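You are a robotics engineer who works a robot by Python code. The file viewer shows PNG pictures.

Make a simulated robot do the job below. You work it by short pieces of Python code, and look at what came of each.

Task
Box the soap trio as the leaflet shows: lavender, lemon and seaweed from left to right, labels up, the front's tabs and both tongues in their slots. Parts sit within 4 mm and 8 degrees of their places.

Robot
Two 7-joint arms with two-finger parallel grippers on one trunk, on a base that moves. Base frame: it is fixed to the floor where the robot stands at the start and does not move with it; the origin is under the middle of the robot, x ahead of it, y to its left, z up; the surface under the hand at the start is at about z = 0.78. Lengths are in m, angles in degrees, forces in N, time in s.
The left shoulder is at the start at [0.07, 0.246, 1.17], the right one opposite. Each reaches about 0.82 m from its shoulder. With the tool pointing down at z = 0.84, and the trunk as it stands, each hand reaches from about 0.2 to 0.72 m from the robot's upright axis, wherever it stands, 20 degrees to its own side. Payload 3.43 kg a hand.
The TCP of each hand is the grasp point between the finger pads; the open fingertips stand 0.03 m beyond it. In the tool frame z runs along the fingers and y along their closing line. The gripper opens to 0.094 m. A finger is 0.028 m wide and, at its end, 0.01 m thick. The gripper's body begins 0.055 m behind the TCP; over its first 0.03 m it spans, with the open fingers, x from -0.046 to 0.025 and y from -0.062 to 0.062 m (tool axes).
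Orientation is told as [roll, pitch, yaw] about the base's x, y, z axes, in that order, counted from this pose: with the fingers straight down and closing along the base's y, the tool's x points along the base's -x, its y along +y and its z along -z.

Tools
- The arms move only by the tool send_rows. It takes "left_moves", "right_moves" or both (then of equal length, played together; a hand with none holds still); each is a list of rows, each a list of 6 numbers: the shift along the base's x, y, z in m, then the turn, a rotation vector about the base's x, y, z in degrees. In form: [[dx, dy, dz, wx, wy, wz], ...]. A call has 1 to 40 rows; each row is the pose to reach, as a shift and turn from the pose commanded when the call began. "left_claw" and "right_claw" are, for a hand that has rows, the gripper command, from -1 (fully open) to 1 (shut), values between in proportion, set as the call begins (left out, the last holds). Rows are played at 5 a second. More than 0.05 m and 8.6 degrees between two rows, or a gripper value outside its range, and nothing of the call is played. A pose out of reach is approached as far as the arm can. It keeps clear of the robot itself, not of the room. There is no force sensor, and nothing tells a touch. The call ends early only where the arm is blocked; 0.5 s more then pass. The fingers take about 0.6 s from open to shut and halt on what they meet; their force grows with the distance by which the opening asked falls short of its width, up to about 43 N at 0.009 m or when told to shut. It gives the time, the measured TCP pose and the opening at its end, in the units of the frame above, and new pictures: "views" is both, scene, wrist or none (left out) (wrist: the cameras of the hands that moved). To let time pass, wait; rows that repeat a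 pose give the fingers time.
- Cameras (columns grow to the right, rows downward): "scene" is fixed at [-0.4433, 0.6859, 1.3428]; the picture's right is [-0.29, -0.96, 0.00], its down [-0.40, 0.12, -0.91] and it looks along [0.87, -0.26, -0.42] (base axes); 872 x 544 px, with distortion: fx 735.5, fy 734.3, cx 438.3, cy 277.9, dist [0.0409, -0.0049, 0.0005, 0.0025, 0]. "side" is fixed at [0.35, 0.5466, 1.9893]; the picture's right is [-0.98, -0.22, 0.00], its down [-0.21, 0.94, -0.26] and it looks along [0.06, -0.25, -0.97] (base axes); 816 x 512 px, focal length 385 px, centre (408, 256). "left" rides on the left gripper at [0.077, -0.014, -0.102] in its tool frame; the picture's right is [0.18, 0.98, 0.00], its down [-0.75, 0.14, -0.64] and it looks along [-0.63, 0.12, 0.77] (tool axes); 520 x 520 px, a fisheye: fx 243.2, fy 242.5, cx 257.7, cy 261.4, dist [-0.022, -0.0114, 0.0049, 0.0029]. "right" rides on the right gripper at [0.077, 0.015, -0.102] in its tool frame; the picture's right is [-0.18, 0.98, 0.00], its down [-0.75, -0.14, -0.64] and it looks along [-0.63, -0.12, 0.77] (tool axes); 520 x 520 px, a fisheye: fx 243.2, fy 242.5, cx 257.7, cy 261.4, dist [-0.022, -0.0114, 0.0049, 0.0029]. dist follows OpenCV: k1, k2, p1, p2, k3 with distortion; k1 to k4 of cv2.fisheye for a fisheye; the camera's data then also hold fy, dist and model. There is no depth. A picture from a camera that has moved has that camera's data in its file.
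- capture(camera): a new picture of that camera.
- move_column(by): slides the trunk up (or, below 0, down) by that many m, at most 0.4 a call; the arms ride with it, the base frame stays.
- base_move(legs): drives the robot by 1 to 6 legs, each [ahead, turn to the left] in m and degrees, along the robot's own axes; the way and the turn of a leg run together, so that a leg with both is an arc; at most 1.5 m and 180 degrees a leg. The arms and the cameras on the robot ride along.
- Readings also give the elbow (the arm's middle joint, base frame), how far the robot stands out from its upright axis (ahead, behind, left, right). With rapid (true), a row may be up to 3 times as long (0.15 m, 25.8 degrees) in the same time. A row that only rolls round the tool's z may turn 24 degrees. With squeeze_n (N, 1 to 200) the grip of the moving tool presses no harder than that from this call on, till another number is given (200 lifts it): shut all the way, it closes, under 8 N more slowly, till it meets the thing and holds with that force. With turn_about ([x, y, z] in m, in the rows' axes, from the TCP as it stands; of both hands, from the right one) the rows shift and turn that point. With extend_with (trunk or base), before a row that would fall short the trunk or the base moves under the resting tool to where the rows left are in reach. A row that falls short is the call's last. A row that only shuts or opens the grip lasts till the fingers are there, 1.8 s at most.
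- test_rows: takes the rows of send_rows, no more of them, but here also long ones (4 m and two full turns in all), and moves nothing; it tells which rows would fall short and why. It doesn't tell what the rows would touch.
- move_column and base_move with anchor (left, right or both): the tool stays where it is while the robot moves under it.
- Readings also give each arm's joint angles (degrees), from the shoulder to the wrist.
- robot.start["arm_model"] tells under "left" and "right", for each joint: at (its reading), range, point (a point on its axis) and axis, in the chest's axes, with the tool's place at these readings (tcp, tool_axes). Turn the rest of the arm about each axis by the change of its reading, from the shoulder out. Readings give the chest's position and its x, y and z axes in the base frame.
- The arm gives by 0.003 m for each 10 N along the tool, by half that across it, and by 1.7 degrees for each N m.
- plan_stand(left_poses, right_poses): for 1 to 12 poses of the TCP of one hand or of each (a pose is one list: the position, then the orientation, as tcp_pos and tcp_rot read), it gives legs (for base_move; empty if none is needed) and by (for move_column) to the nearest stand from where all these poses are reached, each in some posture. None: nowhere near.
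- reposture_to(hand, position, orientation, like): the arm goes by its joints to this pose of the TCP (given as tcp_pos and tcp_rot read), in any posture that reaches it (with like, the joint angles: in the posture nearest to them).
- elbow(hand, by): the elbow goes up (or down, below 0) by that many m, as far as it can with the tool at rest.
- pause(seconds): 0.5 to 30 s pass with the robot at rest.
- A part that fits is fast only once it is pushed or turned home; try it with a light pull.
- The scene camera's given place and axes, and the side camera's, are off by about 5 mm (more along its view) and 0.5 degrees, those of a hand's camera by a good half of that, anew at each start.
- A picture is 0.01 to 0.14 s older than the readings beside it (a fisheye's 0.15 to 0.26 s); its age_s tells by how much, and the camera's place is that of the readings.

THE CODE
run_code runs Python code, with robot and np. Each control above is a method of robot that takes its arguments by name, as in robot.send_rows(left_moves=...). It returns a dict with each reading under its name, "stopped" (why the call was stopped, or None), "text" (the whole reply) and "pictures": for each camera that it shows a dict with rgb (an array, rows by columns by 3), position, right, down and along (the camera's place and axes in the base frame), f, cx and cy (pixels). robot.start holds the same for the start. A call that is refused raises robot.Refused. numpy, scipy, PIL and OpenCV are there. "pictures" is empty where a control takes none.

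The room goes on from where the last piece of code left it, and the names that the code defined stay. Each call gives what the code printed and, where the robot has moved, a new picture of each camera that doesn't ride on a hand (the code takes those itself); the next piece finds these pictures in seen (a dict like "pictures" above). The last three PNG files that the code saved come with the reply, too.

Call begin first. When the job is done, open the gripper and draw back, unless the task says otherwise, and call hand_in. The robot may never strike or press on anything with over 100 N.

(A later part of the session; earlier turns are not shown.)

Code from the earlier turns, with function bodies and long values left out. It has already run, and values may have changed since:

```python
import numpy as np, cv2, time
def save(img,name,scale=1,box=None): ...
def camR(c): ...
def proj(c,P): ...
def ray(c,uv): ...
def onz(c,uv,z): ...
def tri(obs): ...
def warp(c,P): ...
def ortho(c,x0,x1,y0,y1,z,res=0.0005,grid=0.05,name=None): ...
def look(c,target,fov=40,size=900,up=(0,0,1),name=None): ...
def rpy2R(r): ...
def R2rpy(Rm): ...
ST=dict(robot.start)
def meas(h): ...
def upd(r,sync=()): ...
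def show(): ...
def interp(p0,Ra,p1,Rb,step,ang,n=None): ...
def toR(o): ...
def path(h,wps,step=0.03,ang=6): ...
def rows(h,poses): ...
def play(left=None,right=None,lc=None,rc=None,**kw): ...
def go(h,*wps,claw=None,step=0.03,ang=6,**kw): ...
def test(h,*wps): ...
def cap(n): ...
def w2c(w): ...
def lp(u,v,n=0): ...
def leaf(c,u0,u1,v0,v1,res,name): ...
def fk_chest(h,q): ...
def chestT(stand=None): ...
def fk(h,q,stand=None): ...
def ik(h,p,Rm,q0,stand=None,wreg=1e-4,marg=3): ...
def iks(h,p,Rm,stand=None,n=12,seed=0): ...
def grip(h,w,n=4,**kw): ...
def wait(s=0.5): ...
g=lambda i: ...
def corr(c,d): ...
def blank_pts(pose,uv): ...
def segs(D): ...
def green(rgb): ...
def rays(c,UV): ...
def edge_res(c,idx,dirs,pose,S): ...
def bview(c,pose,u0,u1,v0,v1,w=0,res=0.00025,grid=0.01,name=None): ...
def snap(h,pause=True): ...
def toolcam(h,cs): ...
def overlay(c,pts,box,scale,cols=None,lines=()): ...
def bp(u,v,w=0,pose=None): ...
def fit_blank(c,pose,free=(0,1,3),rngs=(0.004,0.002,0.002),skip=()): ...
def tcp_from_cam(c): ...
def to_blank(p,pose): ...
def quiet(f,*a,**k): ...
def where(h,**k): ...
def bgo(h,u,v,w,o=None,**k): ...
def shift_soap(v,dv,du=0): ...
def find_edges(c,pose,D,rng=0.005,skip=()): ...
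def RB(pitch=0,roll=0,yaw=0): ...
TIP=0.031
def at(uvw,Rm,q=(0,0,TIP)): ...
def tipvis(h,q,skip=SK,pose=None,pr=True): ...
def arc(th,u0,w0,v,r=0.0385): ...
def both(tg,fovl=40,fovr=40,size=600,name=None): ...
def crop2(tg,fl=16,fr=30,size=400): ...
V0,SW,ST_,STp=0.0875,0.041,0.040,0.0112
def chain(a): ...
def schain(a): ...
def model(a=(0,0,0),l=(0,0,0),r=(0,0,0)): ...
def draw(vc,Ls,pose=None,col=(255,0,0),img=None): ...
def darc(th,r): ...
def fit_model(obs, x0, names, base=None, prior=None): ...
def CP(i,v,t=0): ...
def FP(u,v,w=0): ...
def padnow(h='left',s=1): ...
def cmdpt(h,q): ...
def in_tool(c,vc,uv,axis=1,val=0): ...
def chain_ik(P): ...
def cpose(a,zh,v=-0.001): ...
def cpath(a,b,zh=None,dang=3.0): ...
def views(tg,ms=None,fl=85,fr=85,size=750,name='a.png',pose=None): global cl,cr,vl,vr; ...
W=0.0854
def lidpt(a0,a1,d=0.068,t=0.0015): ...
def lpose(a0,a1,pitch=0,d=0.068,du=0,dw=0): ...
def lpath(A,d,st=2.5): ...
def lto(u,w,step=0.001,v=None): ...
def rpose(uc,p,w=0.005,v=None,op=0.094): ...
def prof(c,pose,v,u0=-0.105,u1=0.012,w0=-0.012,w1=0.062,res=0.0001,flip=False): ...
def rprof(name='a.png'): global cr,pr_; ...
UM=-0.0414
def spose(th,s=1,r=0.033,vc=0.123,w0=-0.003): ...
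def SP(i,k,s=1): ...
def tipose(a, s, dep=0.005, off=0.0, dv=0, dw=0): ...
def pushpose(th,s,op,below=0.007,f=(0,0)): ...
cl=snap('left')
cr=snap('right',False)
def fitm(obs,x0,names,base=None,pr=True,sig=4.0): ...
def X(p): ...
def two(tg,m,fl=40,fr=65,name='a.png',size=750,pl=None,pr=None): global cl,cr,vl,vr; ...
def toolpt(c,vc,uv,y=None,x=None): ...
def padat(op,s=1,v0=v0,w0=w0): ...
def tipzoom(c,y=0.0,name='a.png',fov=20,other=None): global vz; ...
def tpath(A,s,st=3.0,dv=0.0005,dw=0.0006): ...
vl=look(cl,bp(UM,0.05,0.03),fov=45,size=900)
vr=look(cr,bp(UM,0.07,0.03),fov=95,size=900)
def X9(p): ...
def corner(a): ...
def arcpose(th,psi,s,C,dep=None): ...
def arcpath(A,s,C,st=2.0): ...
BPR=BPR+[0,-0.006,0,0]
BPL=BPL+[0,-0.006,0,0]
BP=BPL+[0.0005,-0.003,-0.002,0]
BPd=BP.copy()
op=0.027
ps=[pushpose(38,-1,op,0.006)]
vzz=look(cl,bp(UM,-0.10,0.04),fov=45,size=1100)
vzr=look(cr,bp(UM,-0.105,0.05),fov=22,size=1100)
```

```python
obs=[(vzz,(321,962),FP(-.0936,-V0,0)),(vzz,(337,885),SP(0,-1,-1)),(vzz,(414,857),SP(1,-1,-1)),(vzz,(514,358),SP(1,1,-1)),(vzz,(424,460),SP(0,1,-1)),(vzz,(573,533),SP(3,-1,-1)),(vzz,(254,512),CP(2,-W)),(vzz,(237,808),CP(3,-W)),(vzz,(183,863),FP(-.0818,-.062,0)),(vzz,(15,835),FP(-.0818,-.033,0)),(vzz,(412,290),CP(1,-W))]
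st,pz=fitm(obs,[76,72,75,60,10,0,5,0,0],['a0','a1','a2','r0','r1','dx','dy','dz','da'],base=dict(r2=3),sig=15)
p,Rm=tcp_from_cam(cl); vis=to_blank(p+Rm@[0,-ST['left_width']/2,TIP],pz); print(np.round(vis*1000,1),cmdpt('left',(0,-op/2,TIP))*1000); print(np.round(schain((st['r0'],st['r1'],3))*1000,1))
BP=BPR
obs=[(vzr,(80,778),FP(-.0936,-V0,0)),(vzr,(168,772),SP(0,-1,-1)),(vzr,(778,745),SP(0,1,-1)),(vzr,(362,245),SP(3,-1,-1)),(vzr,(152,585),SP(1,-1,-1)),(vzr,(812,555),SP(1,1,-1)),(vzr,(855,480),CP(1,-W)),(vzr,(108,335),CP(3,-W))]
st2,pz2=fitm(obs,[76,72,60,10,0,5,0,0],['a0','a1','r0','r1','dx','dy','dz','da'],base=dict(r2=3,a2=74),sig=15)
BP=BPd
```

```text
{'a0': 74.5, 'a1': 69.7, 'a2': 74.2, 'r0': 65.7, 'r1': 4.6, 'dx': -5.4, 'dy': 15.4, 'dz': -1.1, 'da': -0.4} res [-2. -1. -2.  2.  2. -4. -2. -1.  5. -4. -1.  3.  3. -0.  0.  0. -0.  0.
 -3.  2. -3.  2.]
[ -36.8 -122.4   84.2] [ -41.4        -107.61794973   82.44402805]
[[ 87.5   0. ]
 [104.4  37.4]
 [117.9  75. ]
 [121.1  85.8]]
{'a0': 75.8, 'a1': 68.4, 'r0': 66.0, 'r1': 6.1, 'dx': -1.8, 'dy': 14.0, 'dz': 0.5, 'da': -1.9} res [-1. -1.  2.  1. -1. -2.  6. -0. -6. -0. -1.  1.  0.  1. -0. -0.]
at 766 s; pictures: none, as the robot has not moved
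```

```python
BP=BPd+[-0.0046-0.0004,0.0148,-0.001,0]; BPe=BP.copy()
BPL=BPL+[-0.003,0.0135,0,0]; BPR=BPR+[-0.002,0.014,0,0]
c0_=cmdpt('left',(0,-op/2,TIP)); print(c0_*1000)
def padl(op,u,v,w,lean=0): return at((u,v,w),RB(0,lean,0),(0,-op/2,TIP))
for op2 in (0.017,0.009):
    play(left=[padl(op2,*c0_)]*4,lc=w2c(op2),squeeze_n=8)
go('left',padl(0.009,UM,c0_[1]+0.0005,c0_[2]-0.0045,14),step=0.001,ang=2); show()
two((UM,-0.115,0.06),None,50,24)
tipzoom(cl,y=-ST['left_width']/2,fov=24,name='b.png');
```

```text
[ -36.84126111 -122.55976688   83.44402805]
left [0.3249 0.5087 0.8893] [13.8, 0.0, 1.7] w 0.008 j [99.8, -16.8, 63.2, 59.5, -38.9, -100.4, 103.5] elb [0.1904, 0.7555, 1.1745] err mm [-1.2  1.3  1.2]
right [0.3158 0.3367 0.9263] [0.0, -24.8, 91.7] w 0.0936 j [98.7, 74.5, 73.2, 108.4, -44.7, -81.9, -40.6] elb [0.0242, 0.1012, 1.1497] err mm [-0.4  1.9 -1.5]
t 770.6 base [-0.147, 0.6193, -0.2] chest [-0.1475, 0.6177, 1.1427] stopped None
at 771 s; pictures: scene, side, a.png, b.png
```

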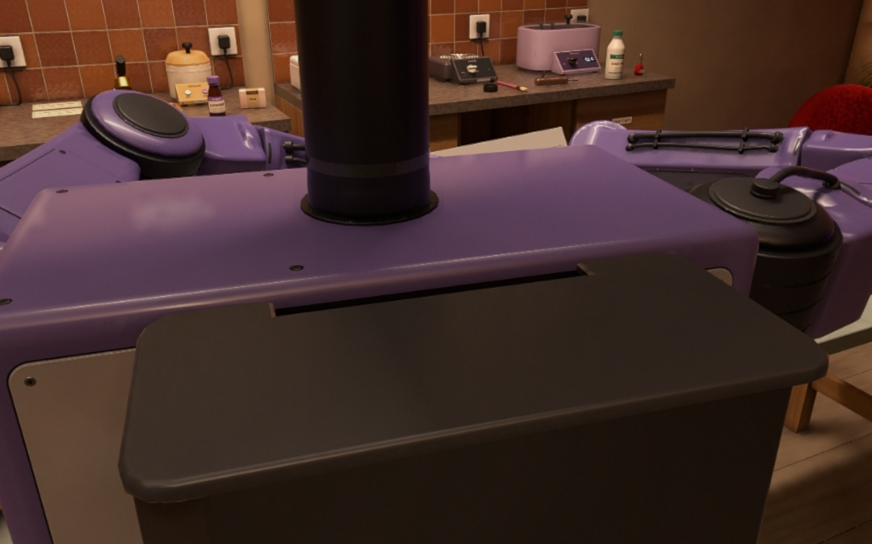

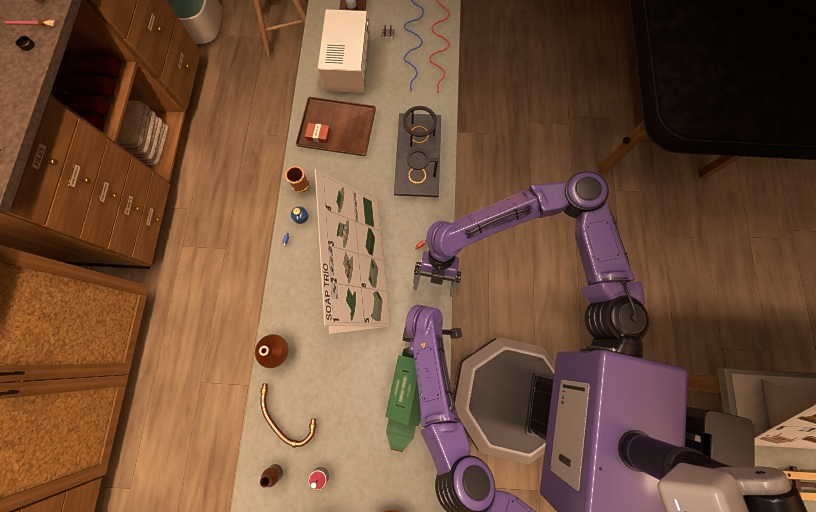

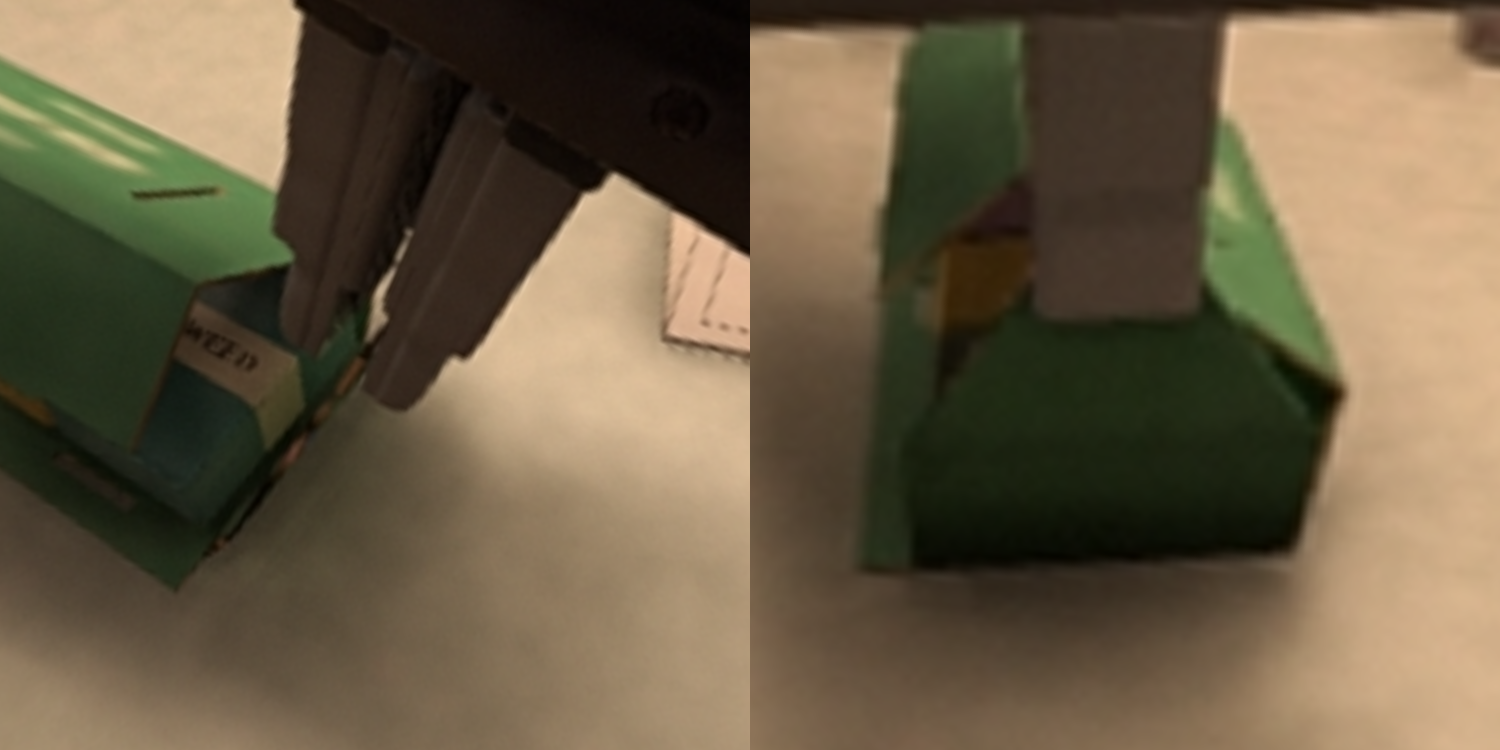

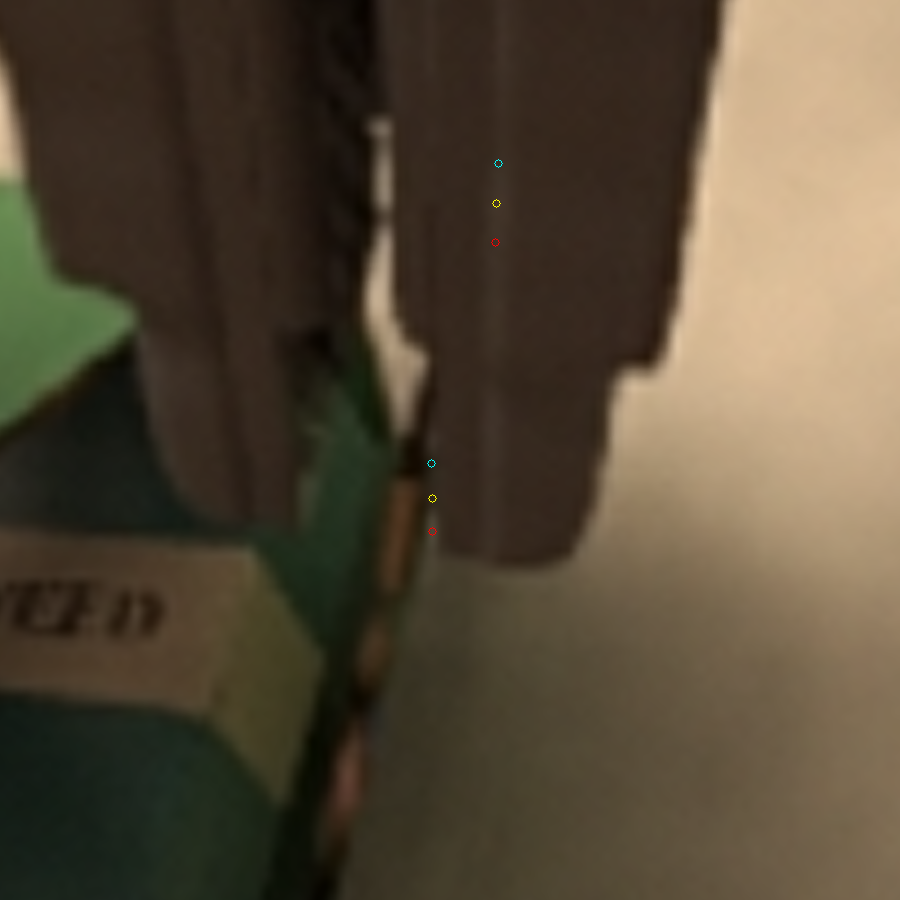

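```python
c1_=cmdpt('left',(0,-0.0045,TIP))+[0,-0.00025,0.001]
play(left=[padl(0.006,*c1_,14),padl(0.003,*c1_,14)]+[padl(0.0015,*c1_,14)]*5,lc=1,squeeze_n=10); show()
two((UM,-0.115,0.06),None,50,24)
tipzoom(cl,y=0,fov=24,name='b.png'); print(cmdpt('left',(0,0,TIP))*1000)
```

```text
left [0.3259 0.5042 0.8893] [13.8, 0.2, 1.5] w 0.0009 j [99.4, -18.1, 63.1, 57.5, -38.4, -101.0, 103.0] elb [0.1854, 0.7479, 1.174] err mm [-0.3  0.7  1.1]
right [0.3159 0.3369 0.9263] [0.0, -24.8, 91.6] w 0.0936 j [98.7, 74.5, 73.2, 108.4, -44.7, -81.9, -40.6] elb [0.0242, 0.1012, 1.1497] err mm [-0.3  2.1 -1.5]
t 773.2 base [-0.1471, 0.6193, -0.2] chest [-0.1474, 0.6179, 1.1427] stopped None
[ -41.4        -121.58204509   80.12546948]
at 774 s; pictures: scene, side, a.png, b.png
```

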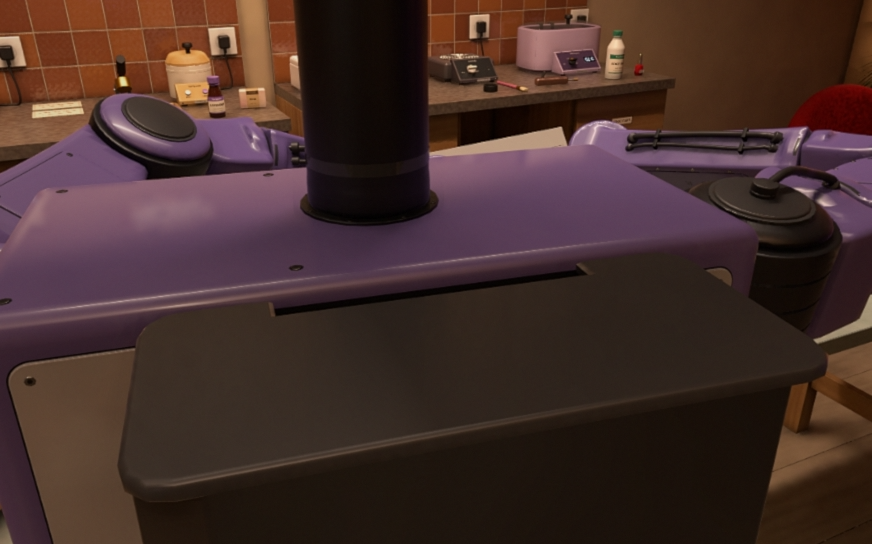

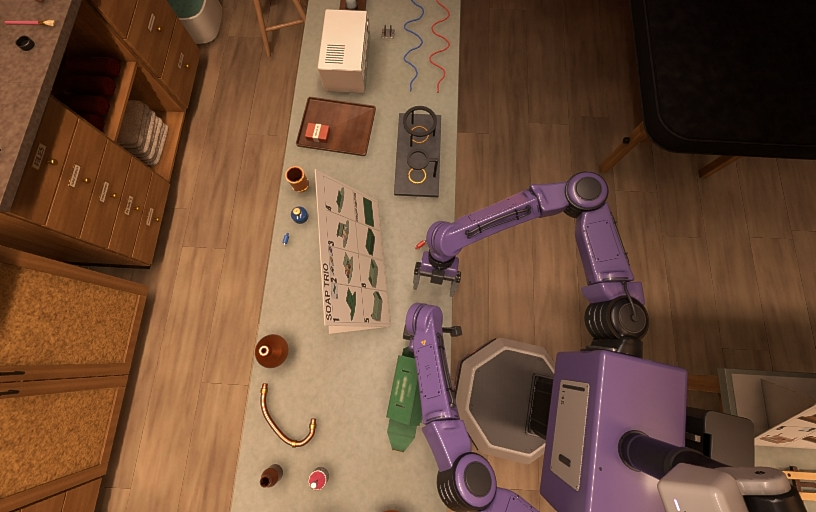

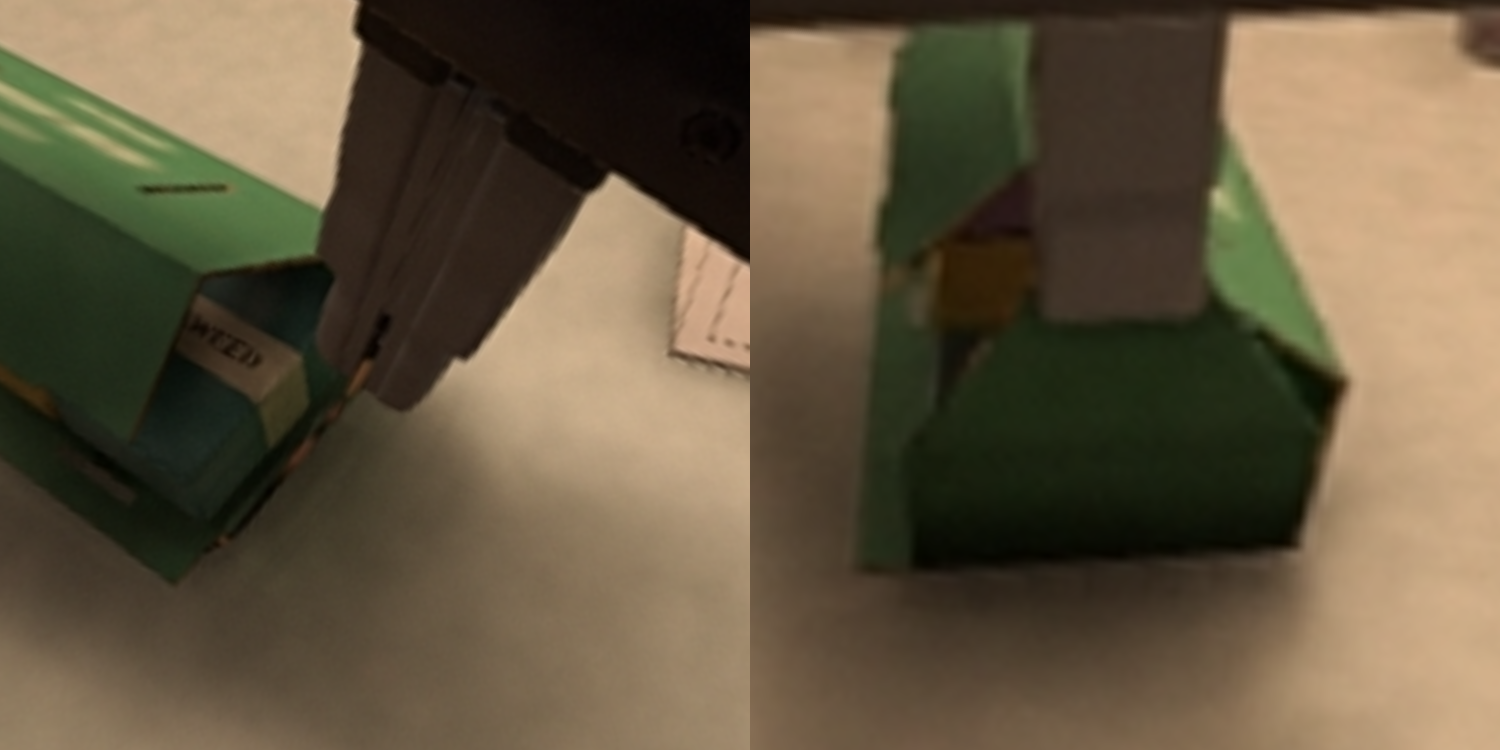

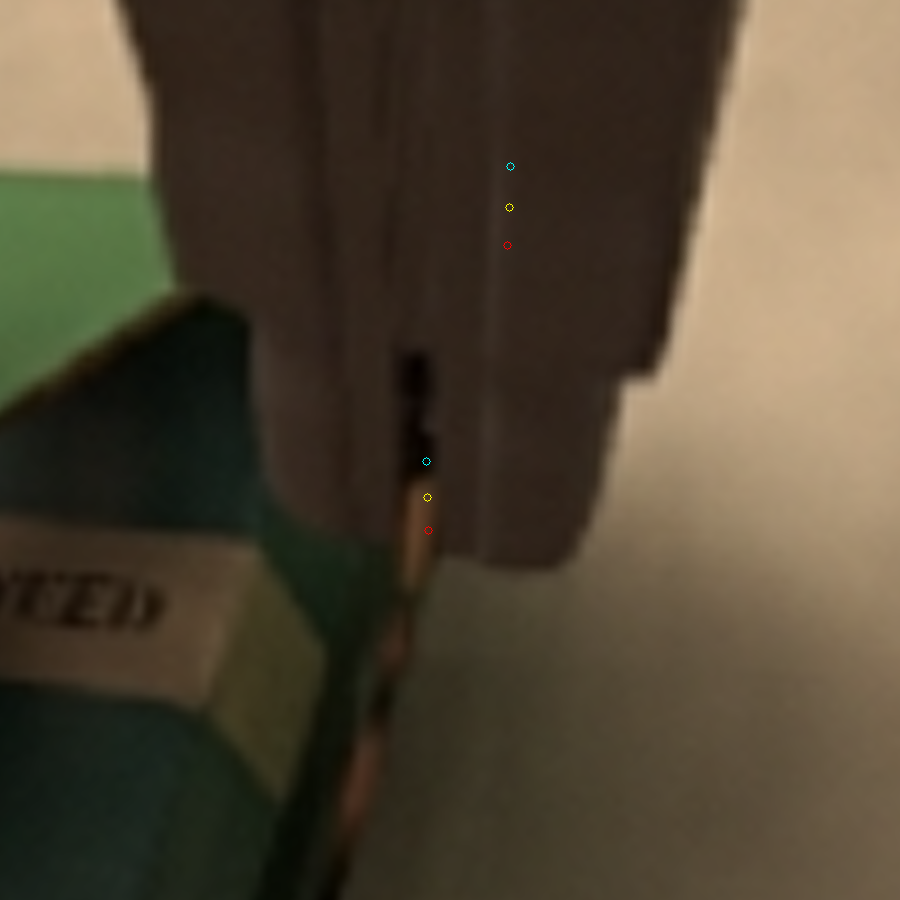

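```python
DEP=0.003
c0_=cmdpt('left',(0,0,TIP)); q=np.radians(76); t=np.radians(68)
CR=np.array([-c0_[1],c0_[2]])-DEP*np.array([np.cos(q),np.sin(q)])-0.081*np.array([np.cos(t),np.sin(t)]); print(CR*1000)
ps=arcpath([(68,76),(50,90),(25,108)],-1,CR,2.5)
print(robot.test_rows(left_moves=rows('left',ps))['text'])
play(left=ps); show()
two((UM,-0.12,0.03),None,70,40)
```

```text
[90.51314534  2.11269008]
every row is in reach
left [0.3256 0.4797 0.8478] [-18.2, 0.1, 1.5] w 0.0009 j [90.9, 0.1, 69.6, 75.9, -61.7, -62.0, 90.3] elb [0.2135, 0.8345, 1.1367] err mm [-1.4  0.5  1.1]
right [0.3157 0.3367 0.9264] [0.0, -24.9, 91.6] w 0.0936 j [98.7, 74.5, 73.2, 108.4, -44.6, -81.9, -40.6] elb [0.0242, 0.1012, 1.1497] err mm [-0.5  1.9 -1.4]
t 778.3 base [-0.147, 0.6193, -0.2] chest [-0.1476, 0.6178, 1.1425] stopped None
at 779 s; pictures: scene, side, a.png
```

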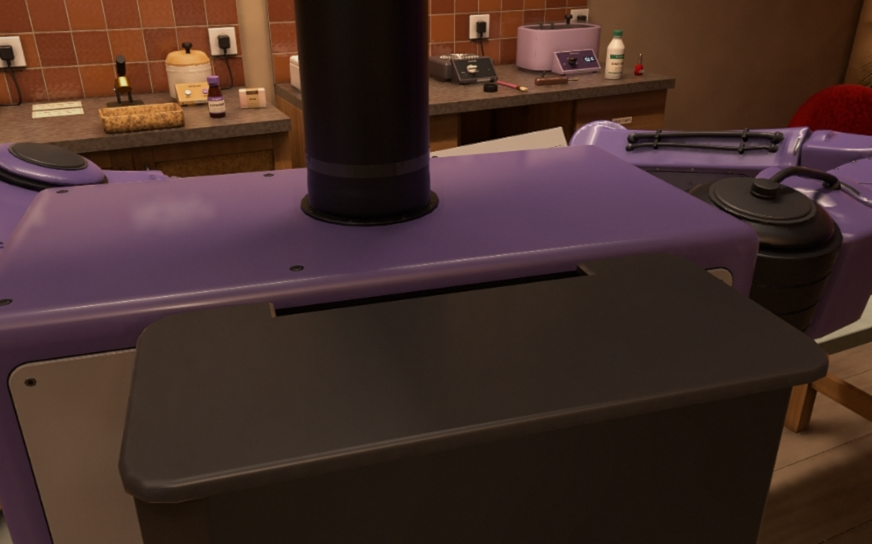

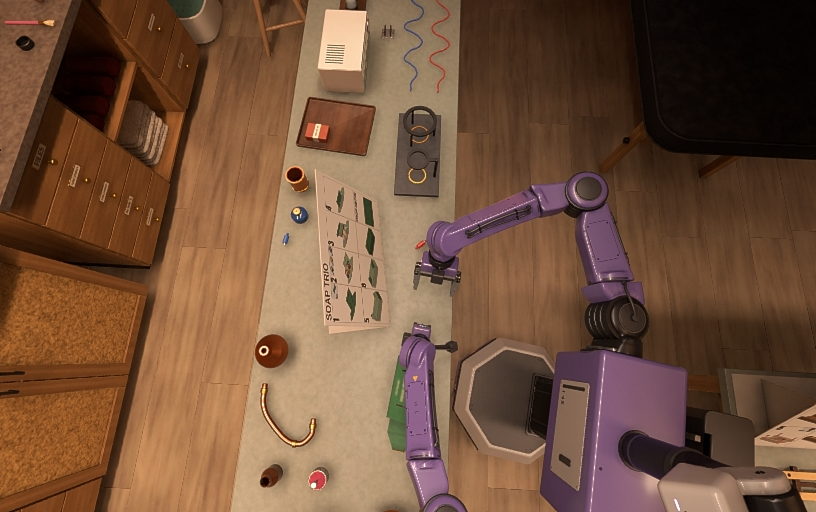

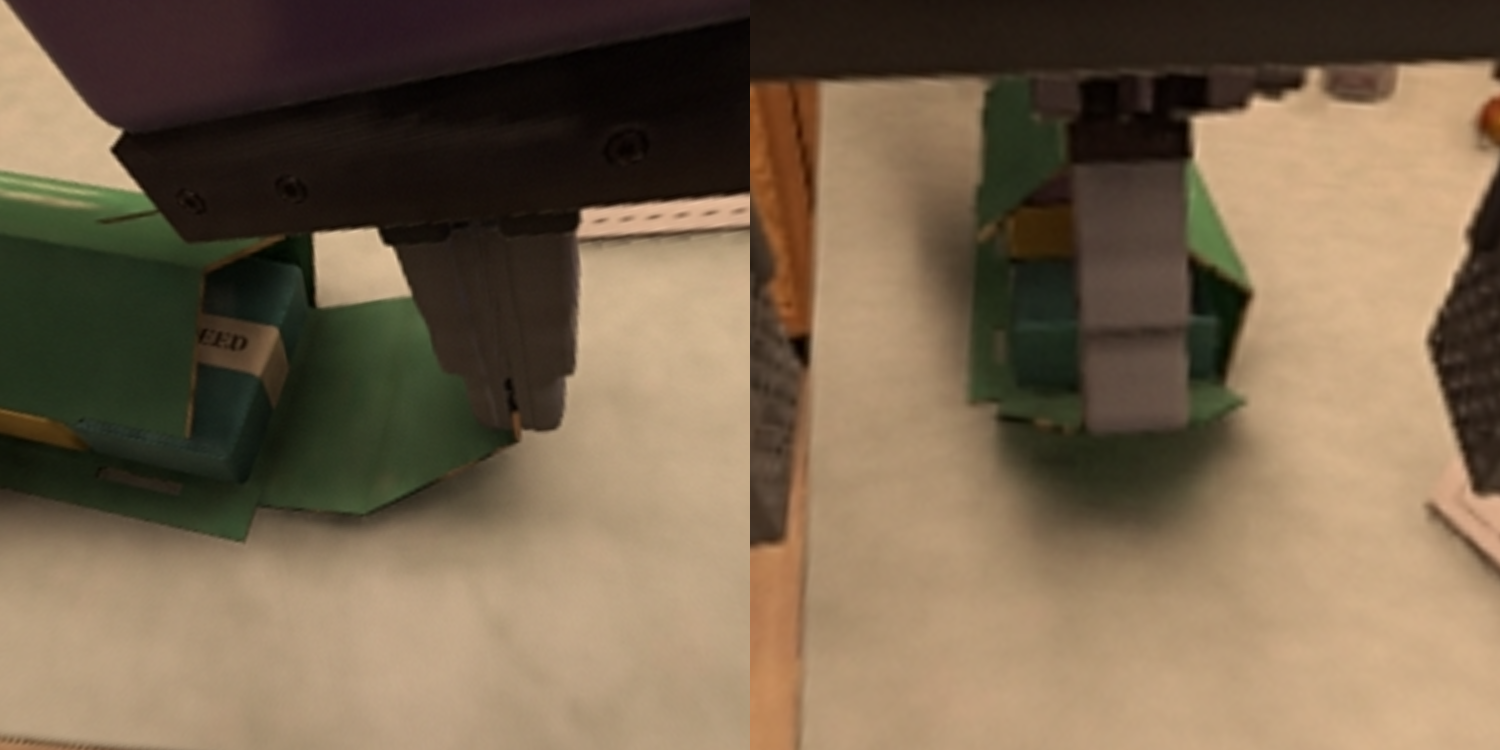

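```python
play(left=arcpath([(25,108),(24,114),(15,120)],-1,CR,2.0)); wait(3.0); show()
two((UM,-0.12,0.025),None,70,40)
tipzoom(cl,y=0,fov=24,name='b.png');
```

```text
left [0.3263 0.4837 0.8309] [-30.0, 0.1, 1.4] w 0.0009 j [83.8, 7.9, 73.1, 80.9, -70.2, -49.9, 83.6] elb [0.2109, 0.8775, 1.1026] err mm [-0.6  2.8  0.4]
right [0.3157 0.3369 0.9264] [0.0, -24.7, 91.7] w 0.0936 j [98.3, 74.5, 73.4, 108.4, -44.8, -81.7, -40.7] elb [0.0275, 0.0995, 1.1509] err mm [-0.5  2.1 -1.4]
t 783.7 base [-0.1471, 0.6193, -0.2] chest [-0.1467, 0.6196, 1.1445] stopped None
at 784 s; pictures: scene, side, a.png, b.png
```

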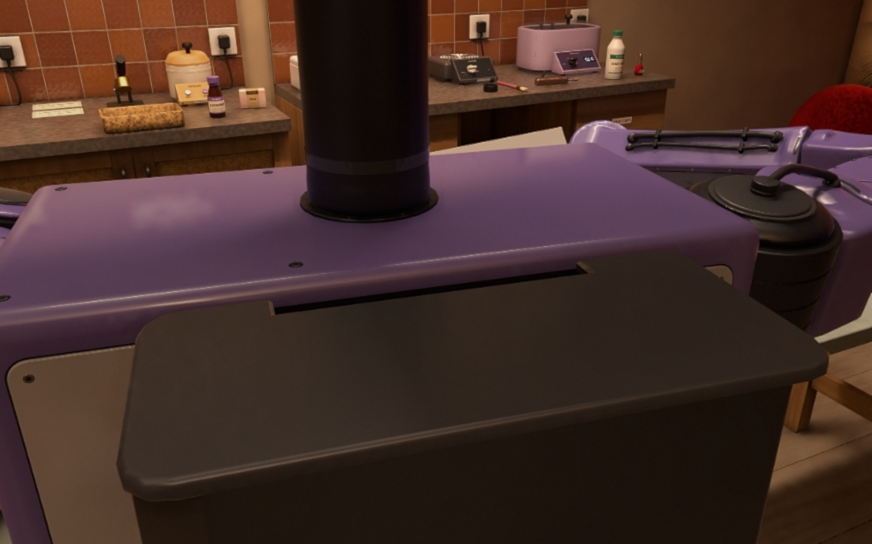

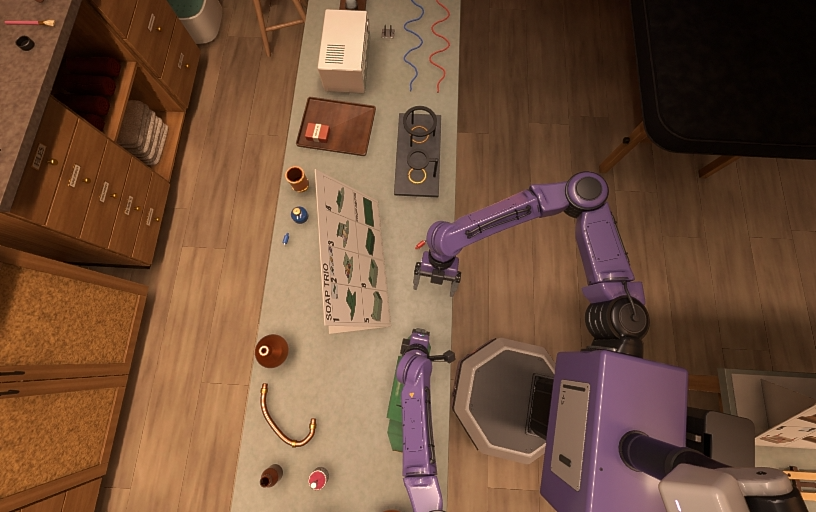

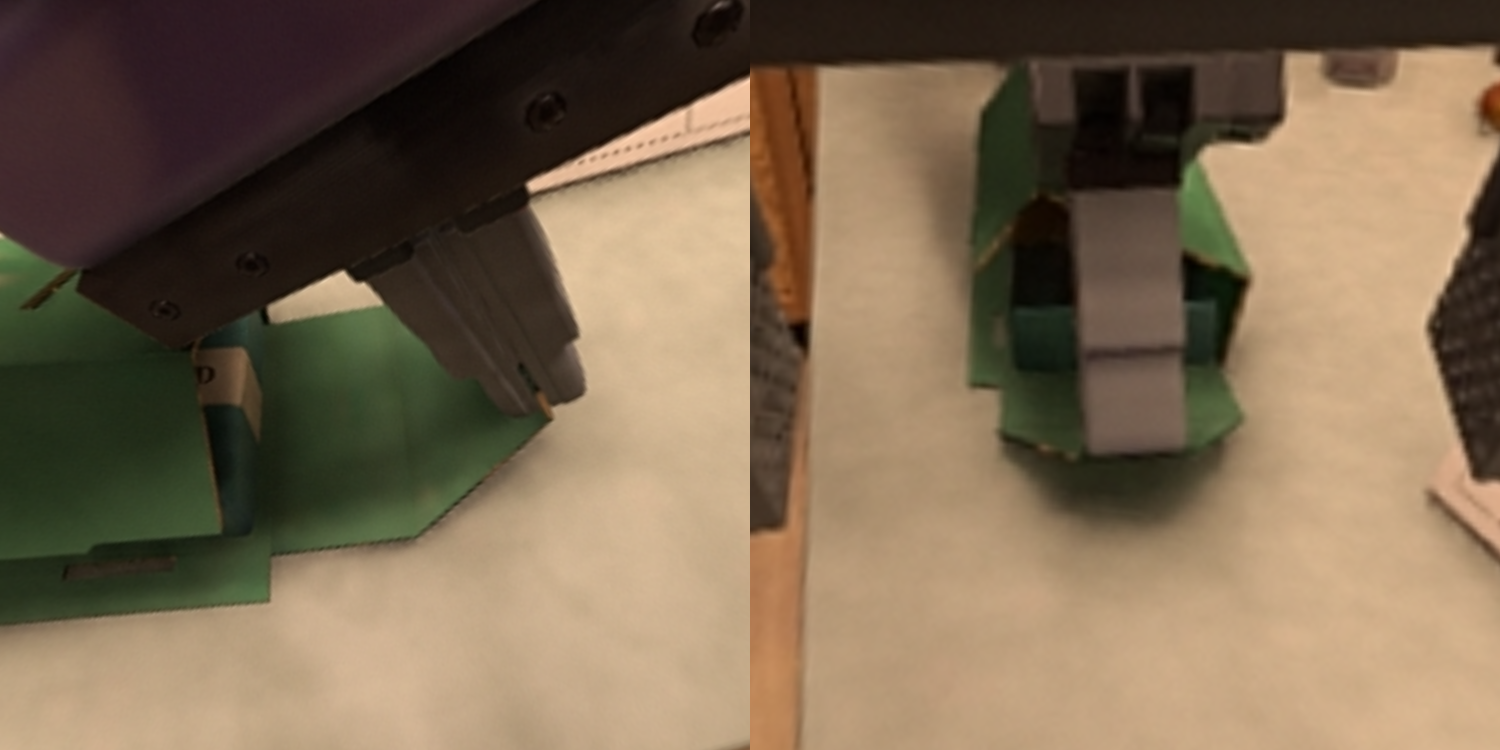

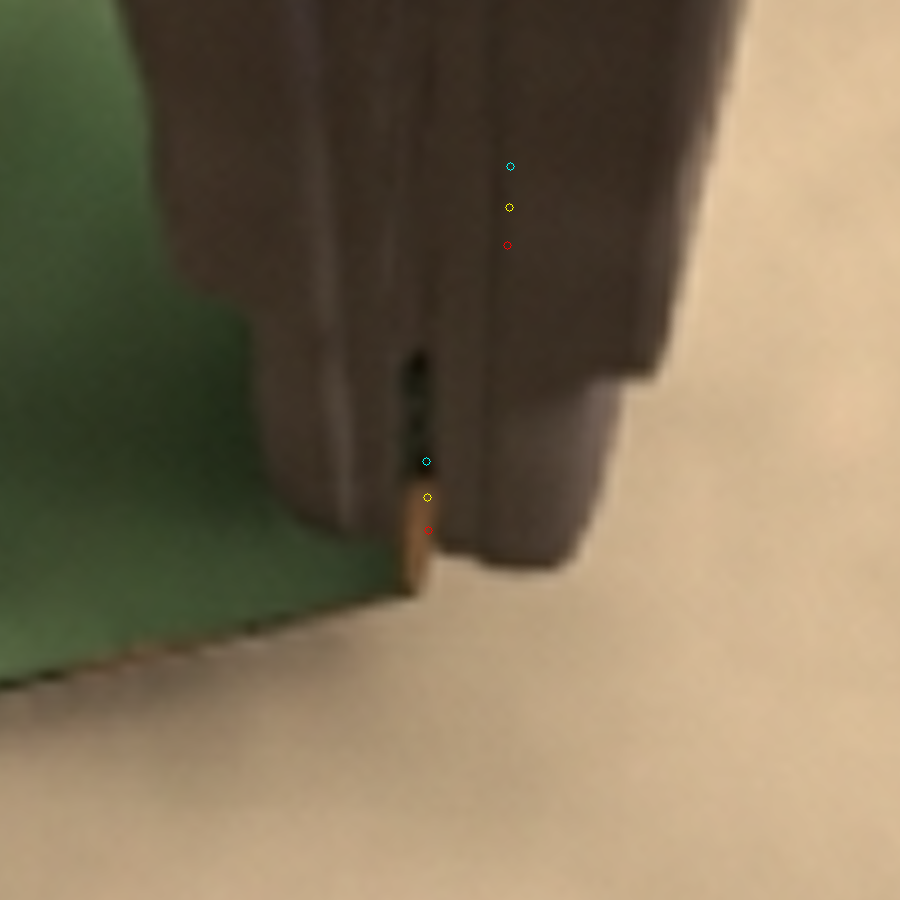

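```python
wait(6.0)
grip('left',0.010,n=3,squeeze_n=6)
c0_=cmdpt('left',(0,0,TIP))
go('left',at((UM,c0_[1]-0.003,c0_[2]+0.012),RB(0,-24,0)),at((UM,c0_[1]+0.001,c0_[2]+0.05),RB(0,-15,0)),step=0.004)
grip('left',0.06,n=3); show()
two((UM,-0.12,0.03),None,60,40)
vz=look(cl,bp(UM,-0.16,0.03),fov=22,size=900); save(vz['rgb'],'b.png')
```

```text
left [0.3255 0.4758 0.8843] [-15.1, 0.0, 1.6] w 0.06 j [95.3, -1.7, 71.0, 75.2, -56.6, -68.5, 93.3] elb [0.2107, 0.827, 1.1618] err mm [-1.6  1.4  0.7]
right [0.3158 0.3368 0.9264] [0.0, -24.7, 91.6] w 0.0936 j [98.3, 74.5, 73.4, 108.4, -44.8, -81.7, -40.7] elb [0.0275, 0.0995, 1.1509] err mm [-0.4  2.  -1.4]
t 795.6 base [-0.147, 0.6193, -0.2] chest [-0.1466, 0.6195, 1.1445] stopped None
at 796 s; pictures: scene, side, a.png, b.png
```

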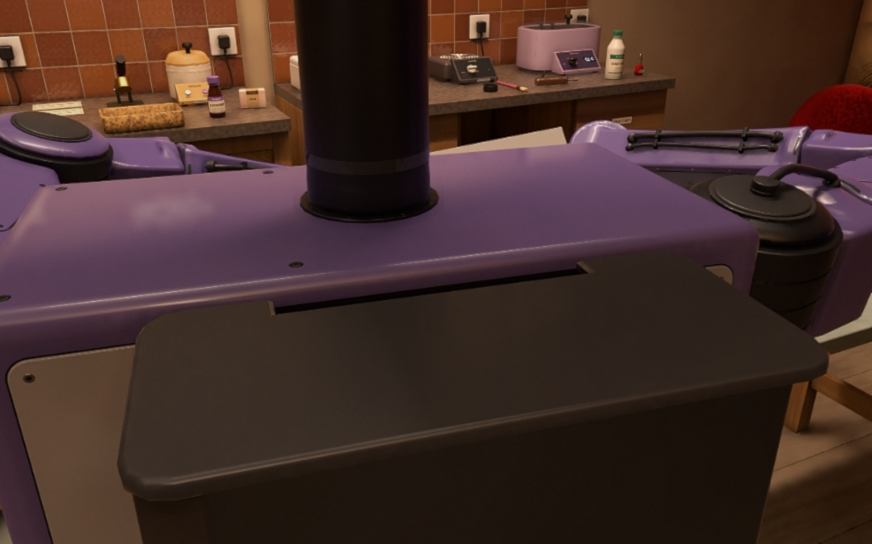

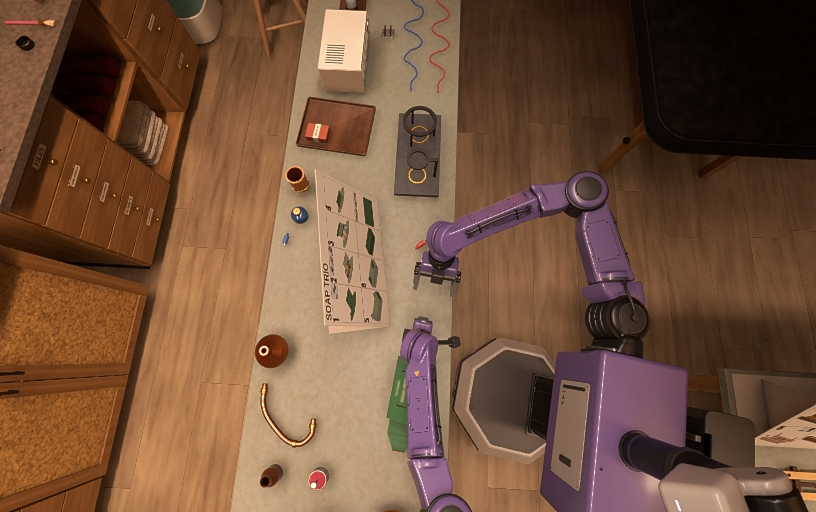

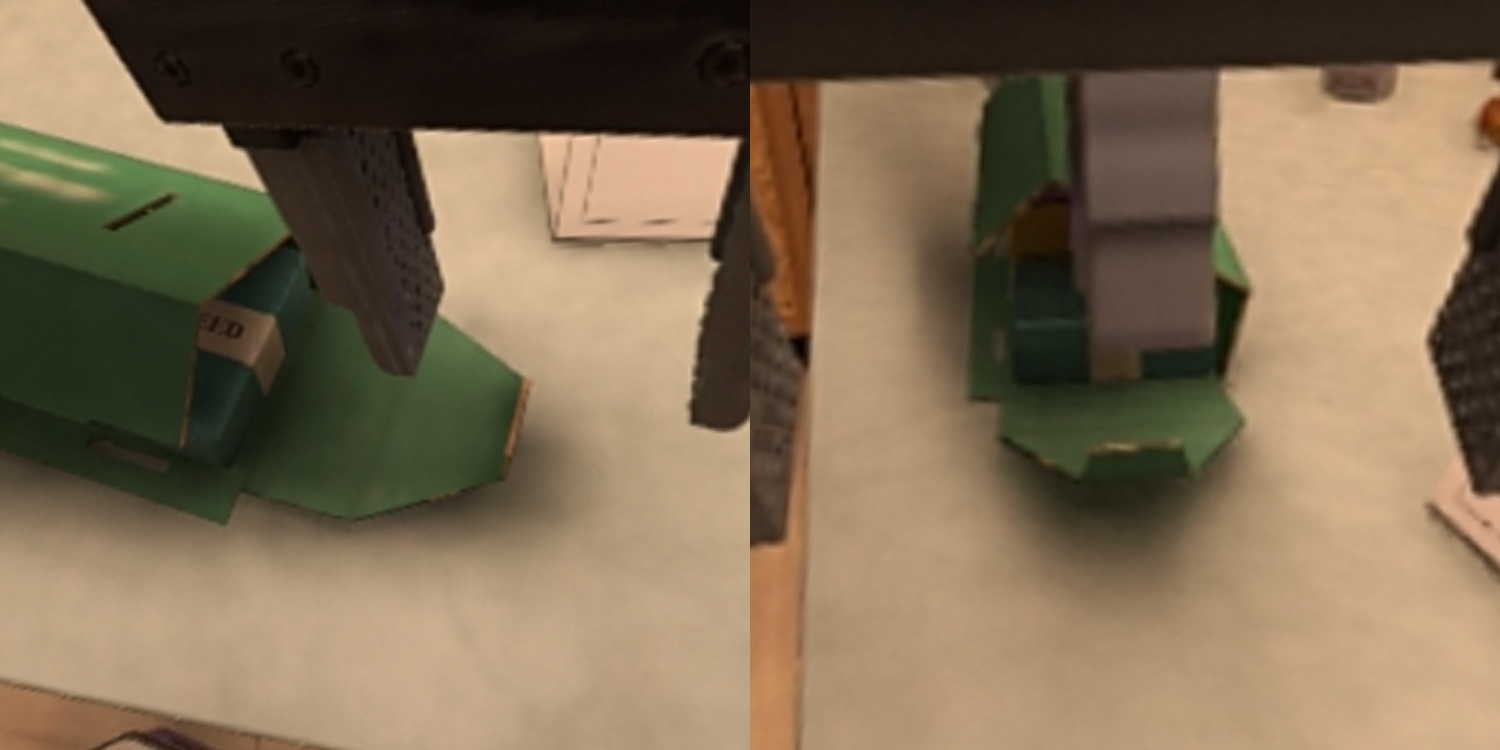

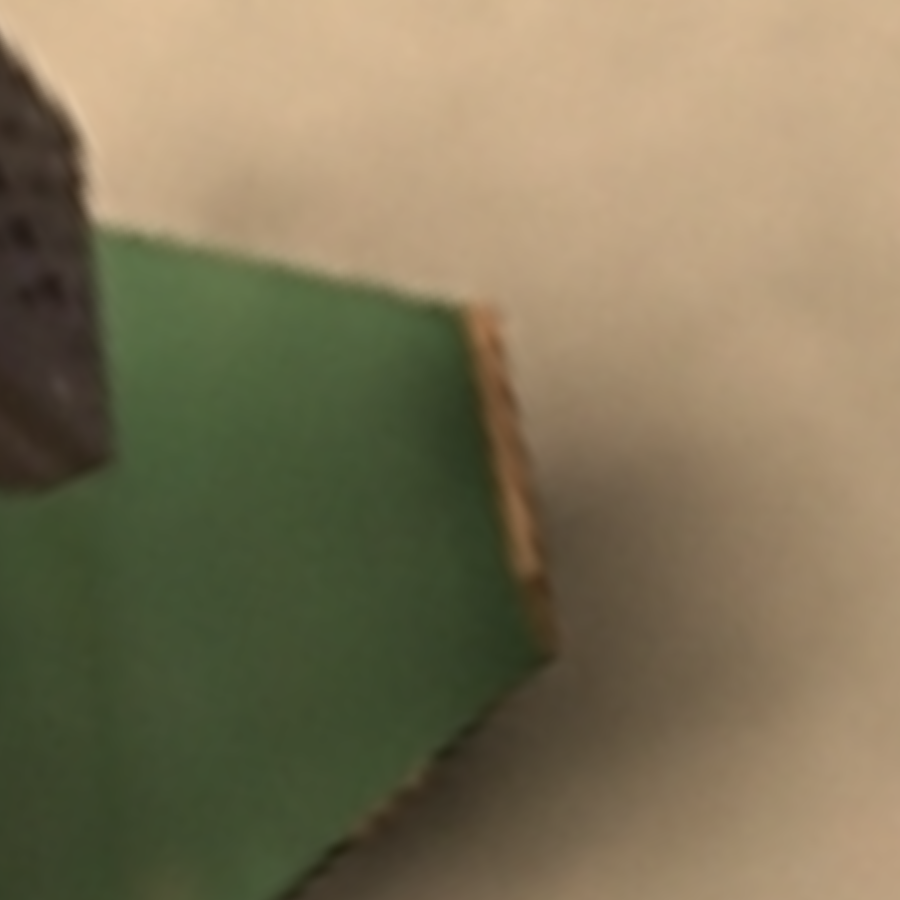

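```python
obs=[(vl,(226,524),FP(-.0936,-V0,0)),(vl,(242,490),SP(0,-1,-1)),(vl,(353,519),SP(1,-1,-1)),(vz,(545,650),SP(2,-1,-1)),(vz,(527,575),SP(3,-1,-1)),(vz,(480,306),SP(3,1,-1)),(vl,(202,303),CP(2,-W)),(vl,(183,446),CP(3,-W)),
 (vl,(167,466),FP(-.0818,-.062,0)),(vl,(89,441),FP(-.0818,-.033,0))]
st,pz=fitm(obs,[76,72,75,15,0,85,0,0,0,0],['a0','a1','a2','r0','r1','r2','dx','dy','dz','da'])
BP=BPR
obs=[(vr,X((968,400)),FP(-.0936,-V0,0)),(vr,X((999,436)),SP(1,-1,-1)),(vr,X((1243,421)),SP(1,1,-1)),(vr,X((1079,477)),SP(2,-1,-1)),(vr,X((1194,473)),SP(2,1,-1)),(vr,X((1092,449)),SP(3,-1,-1)),(vr,X((1182,443)),SP(3,1,-1)),(vr,X((1250,288)),CP(1,-W)),(vr,X((1055,183)),CP(2,-W)),(vr,X((1228,380)),SP(0,1,-1))]
st2,pz2=fitm(obs,[76,72,15,0,0,0,0],['a0','a1','r0','r1','dx','dy','dz'],base=dict(r2=st['r2']))
BP=BPe
```

```text
{'a0': 76.6, 'a1': 71.4, 'a2': 75.0, 'r0': 14.1, 'r1': -5.2, 'r2': 86.2, 'dx': -1.1, 'dy': 1.5, 'dz': 2.5, 'da': 0.6} res [ 0. -1. -2. -2.  2. -1.  1.  7.  3. -4. -4. -1.  0.  1. -1. -1.  2. -0.
  2. -0.]
{'a0': 75.3, 'a1': 73.1, 'r0': 14.1, 'r1': -1.3, 'dx': -2.5, 'dy': 1.8, 'dz': 1.4} res [ 0. -2.  1. -0.  2. -0.  1.  5.  1.  1.  1. -3. -0. -2.  1. -0. -1. -1.
 -7.  3.]
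at 796 s; pictures: none, as the robot has not moved
```

```python
p,Rm=tcp_from_cam(cl); vis=to_blank(p+Rm@[0,0,TIP],pz); c0_=cmdpt('left',(0,0,TIP)); print(np.round(vis*1000,1),c0_*1000)
S=schain((st['r0'],st['r1'],st['r2'])); print(S*1000)
off=c0_-vis
def lt(v,w,lean,u=UM): return at(np.array([u,v,w])+off,RB(0,lean,0))
grip('left',0.012,n=3)
go('left',lt(-S[3,0],S[3,1]+0.015,-5),step=0.01)
go('left',lt(-S[3,0],S[3,1]-0.004,-5),step=0.003); show()
two((UM,-0.15,0.03),None,45,24)
tipzoom(cl,y=0,fov=24,name='b.png');
```

```text
[ -42.4 -165.4   73.8] [ -41.4        -166.25313727   75.67510894]
[[ 87.5          0.        ]
 [127.26378274   9.99207598]
 [166.78030793  16.19241766]
 [165.77497223  27.34720588]]
left [0.3265 0.471  0.8344] [-5.3, -0.2, 1.6] w 0.0123 j [92.1, -12.1, 64.5, 62.7, -53.3, -74.3, 93.4] elb [0.2013, 0.776, 1.1392] err mm [-1.7  2.2  0.3]
right [0.3166 0.3361 0.9265] [0.0, -24.7, 91.6] w 0.0936 j [98.3, 74.5, 73.4, 108.4, -44.8, -81.7, -40.7] elb [0.0275, 0.0995, 1.1509] err mm [ 0.4  1.3 -1.3]
t 803.6 base [-0.147, 0.6193, -0.2] chest [-0.1468, 0.6179, 1.1447] stopped None
at 804 s; pictures: scene, side, a.png, b.png
```

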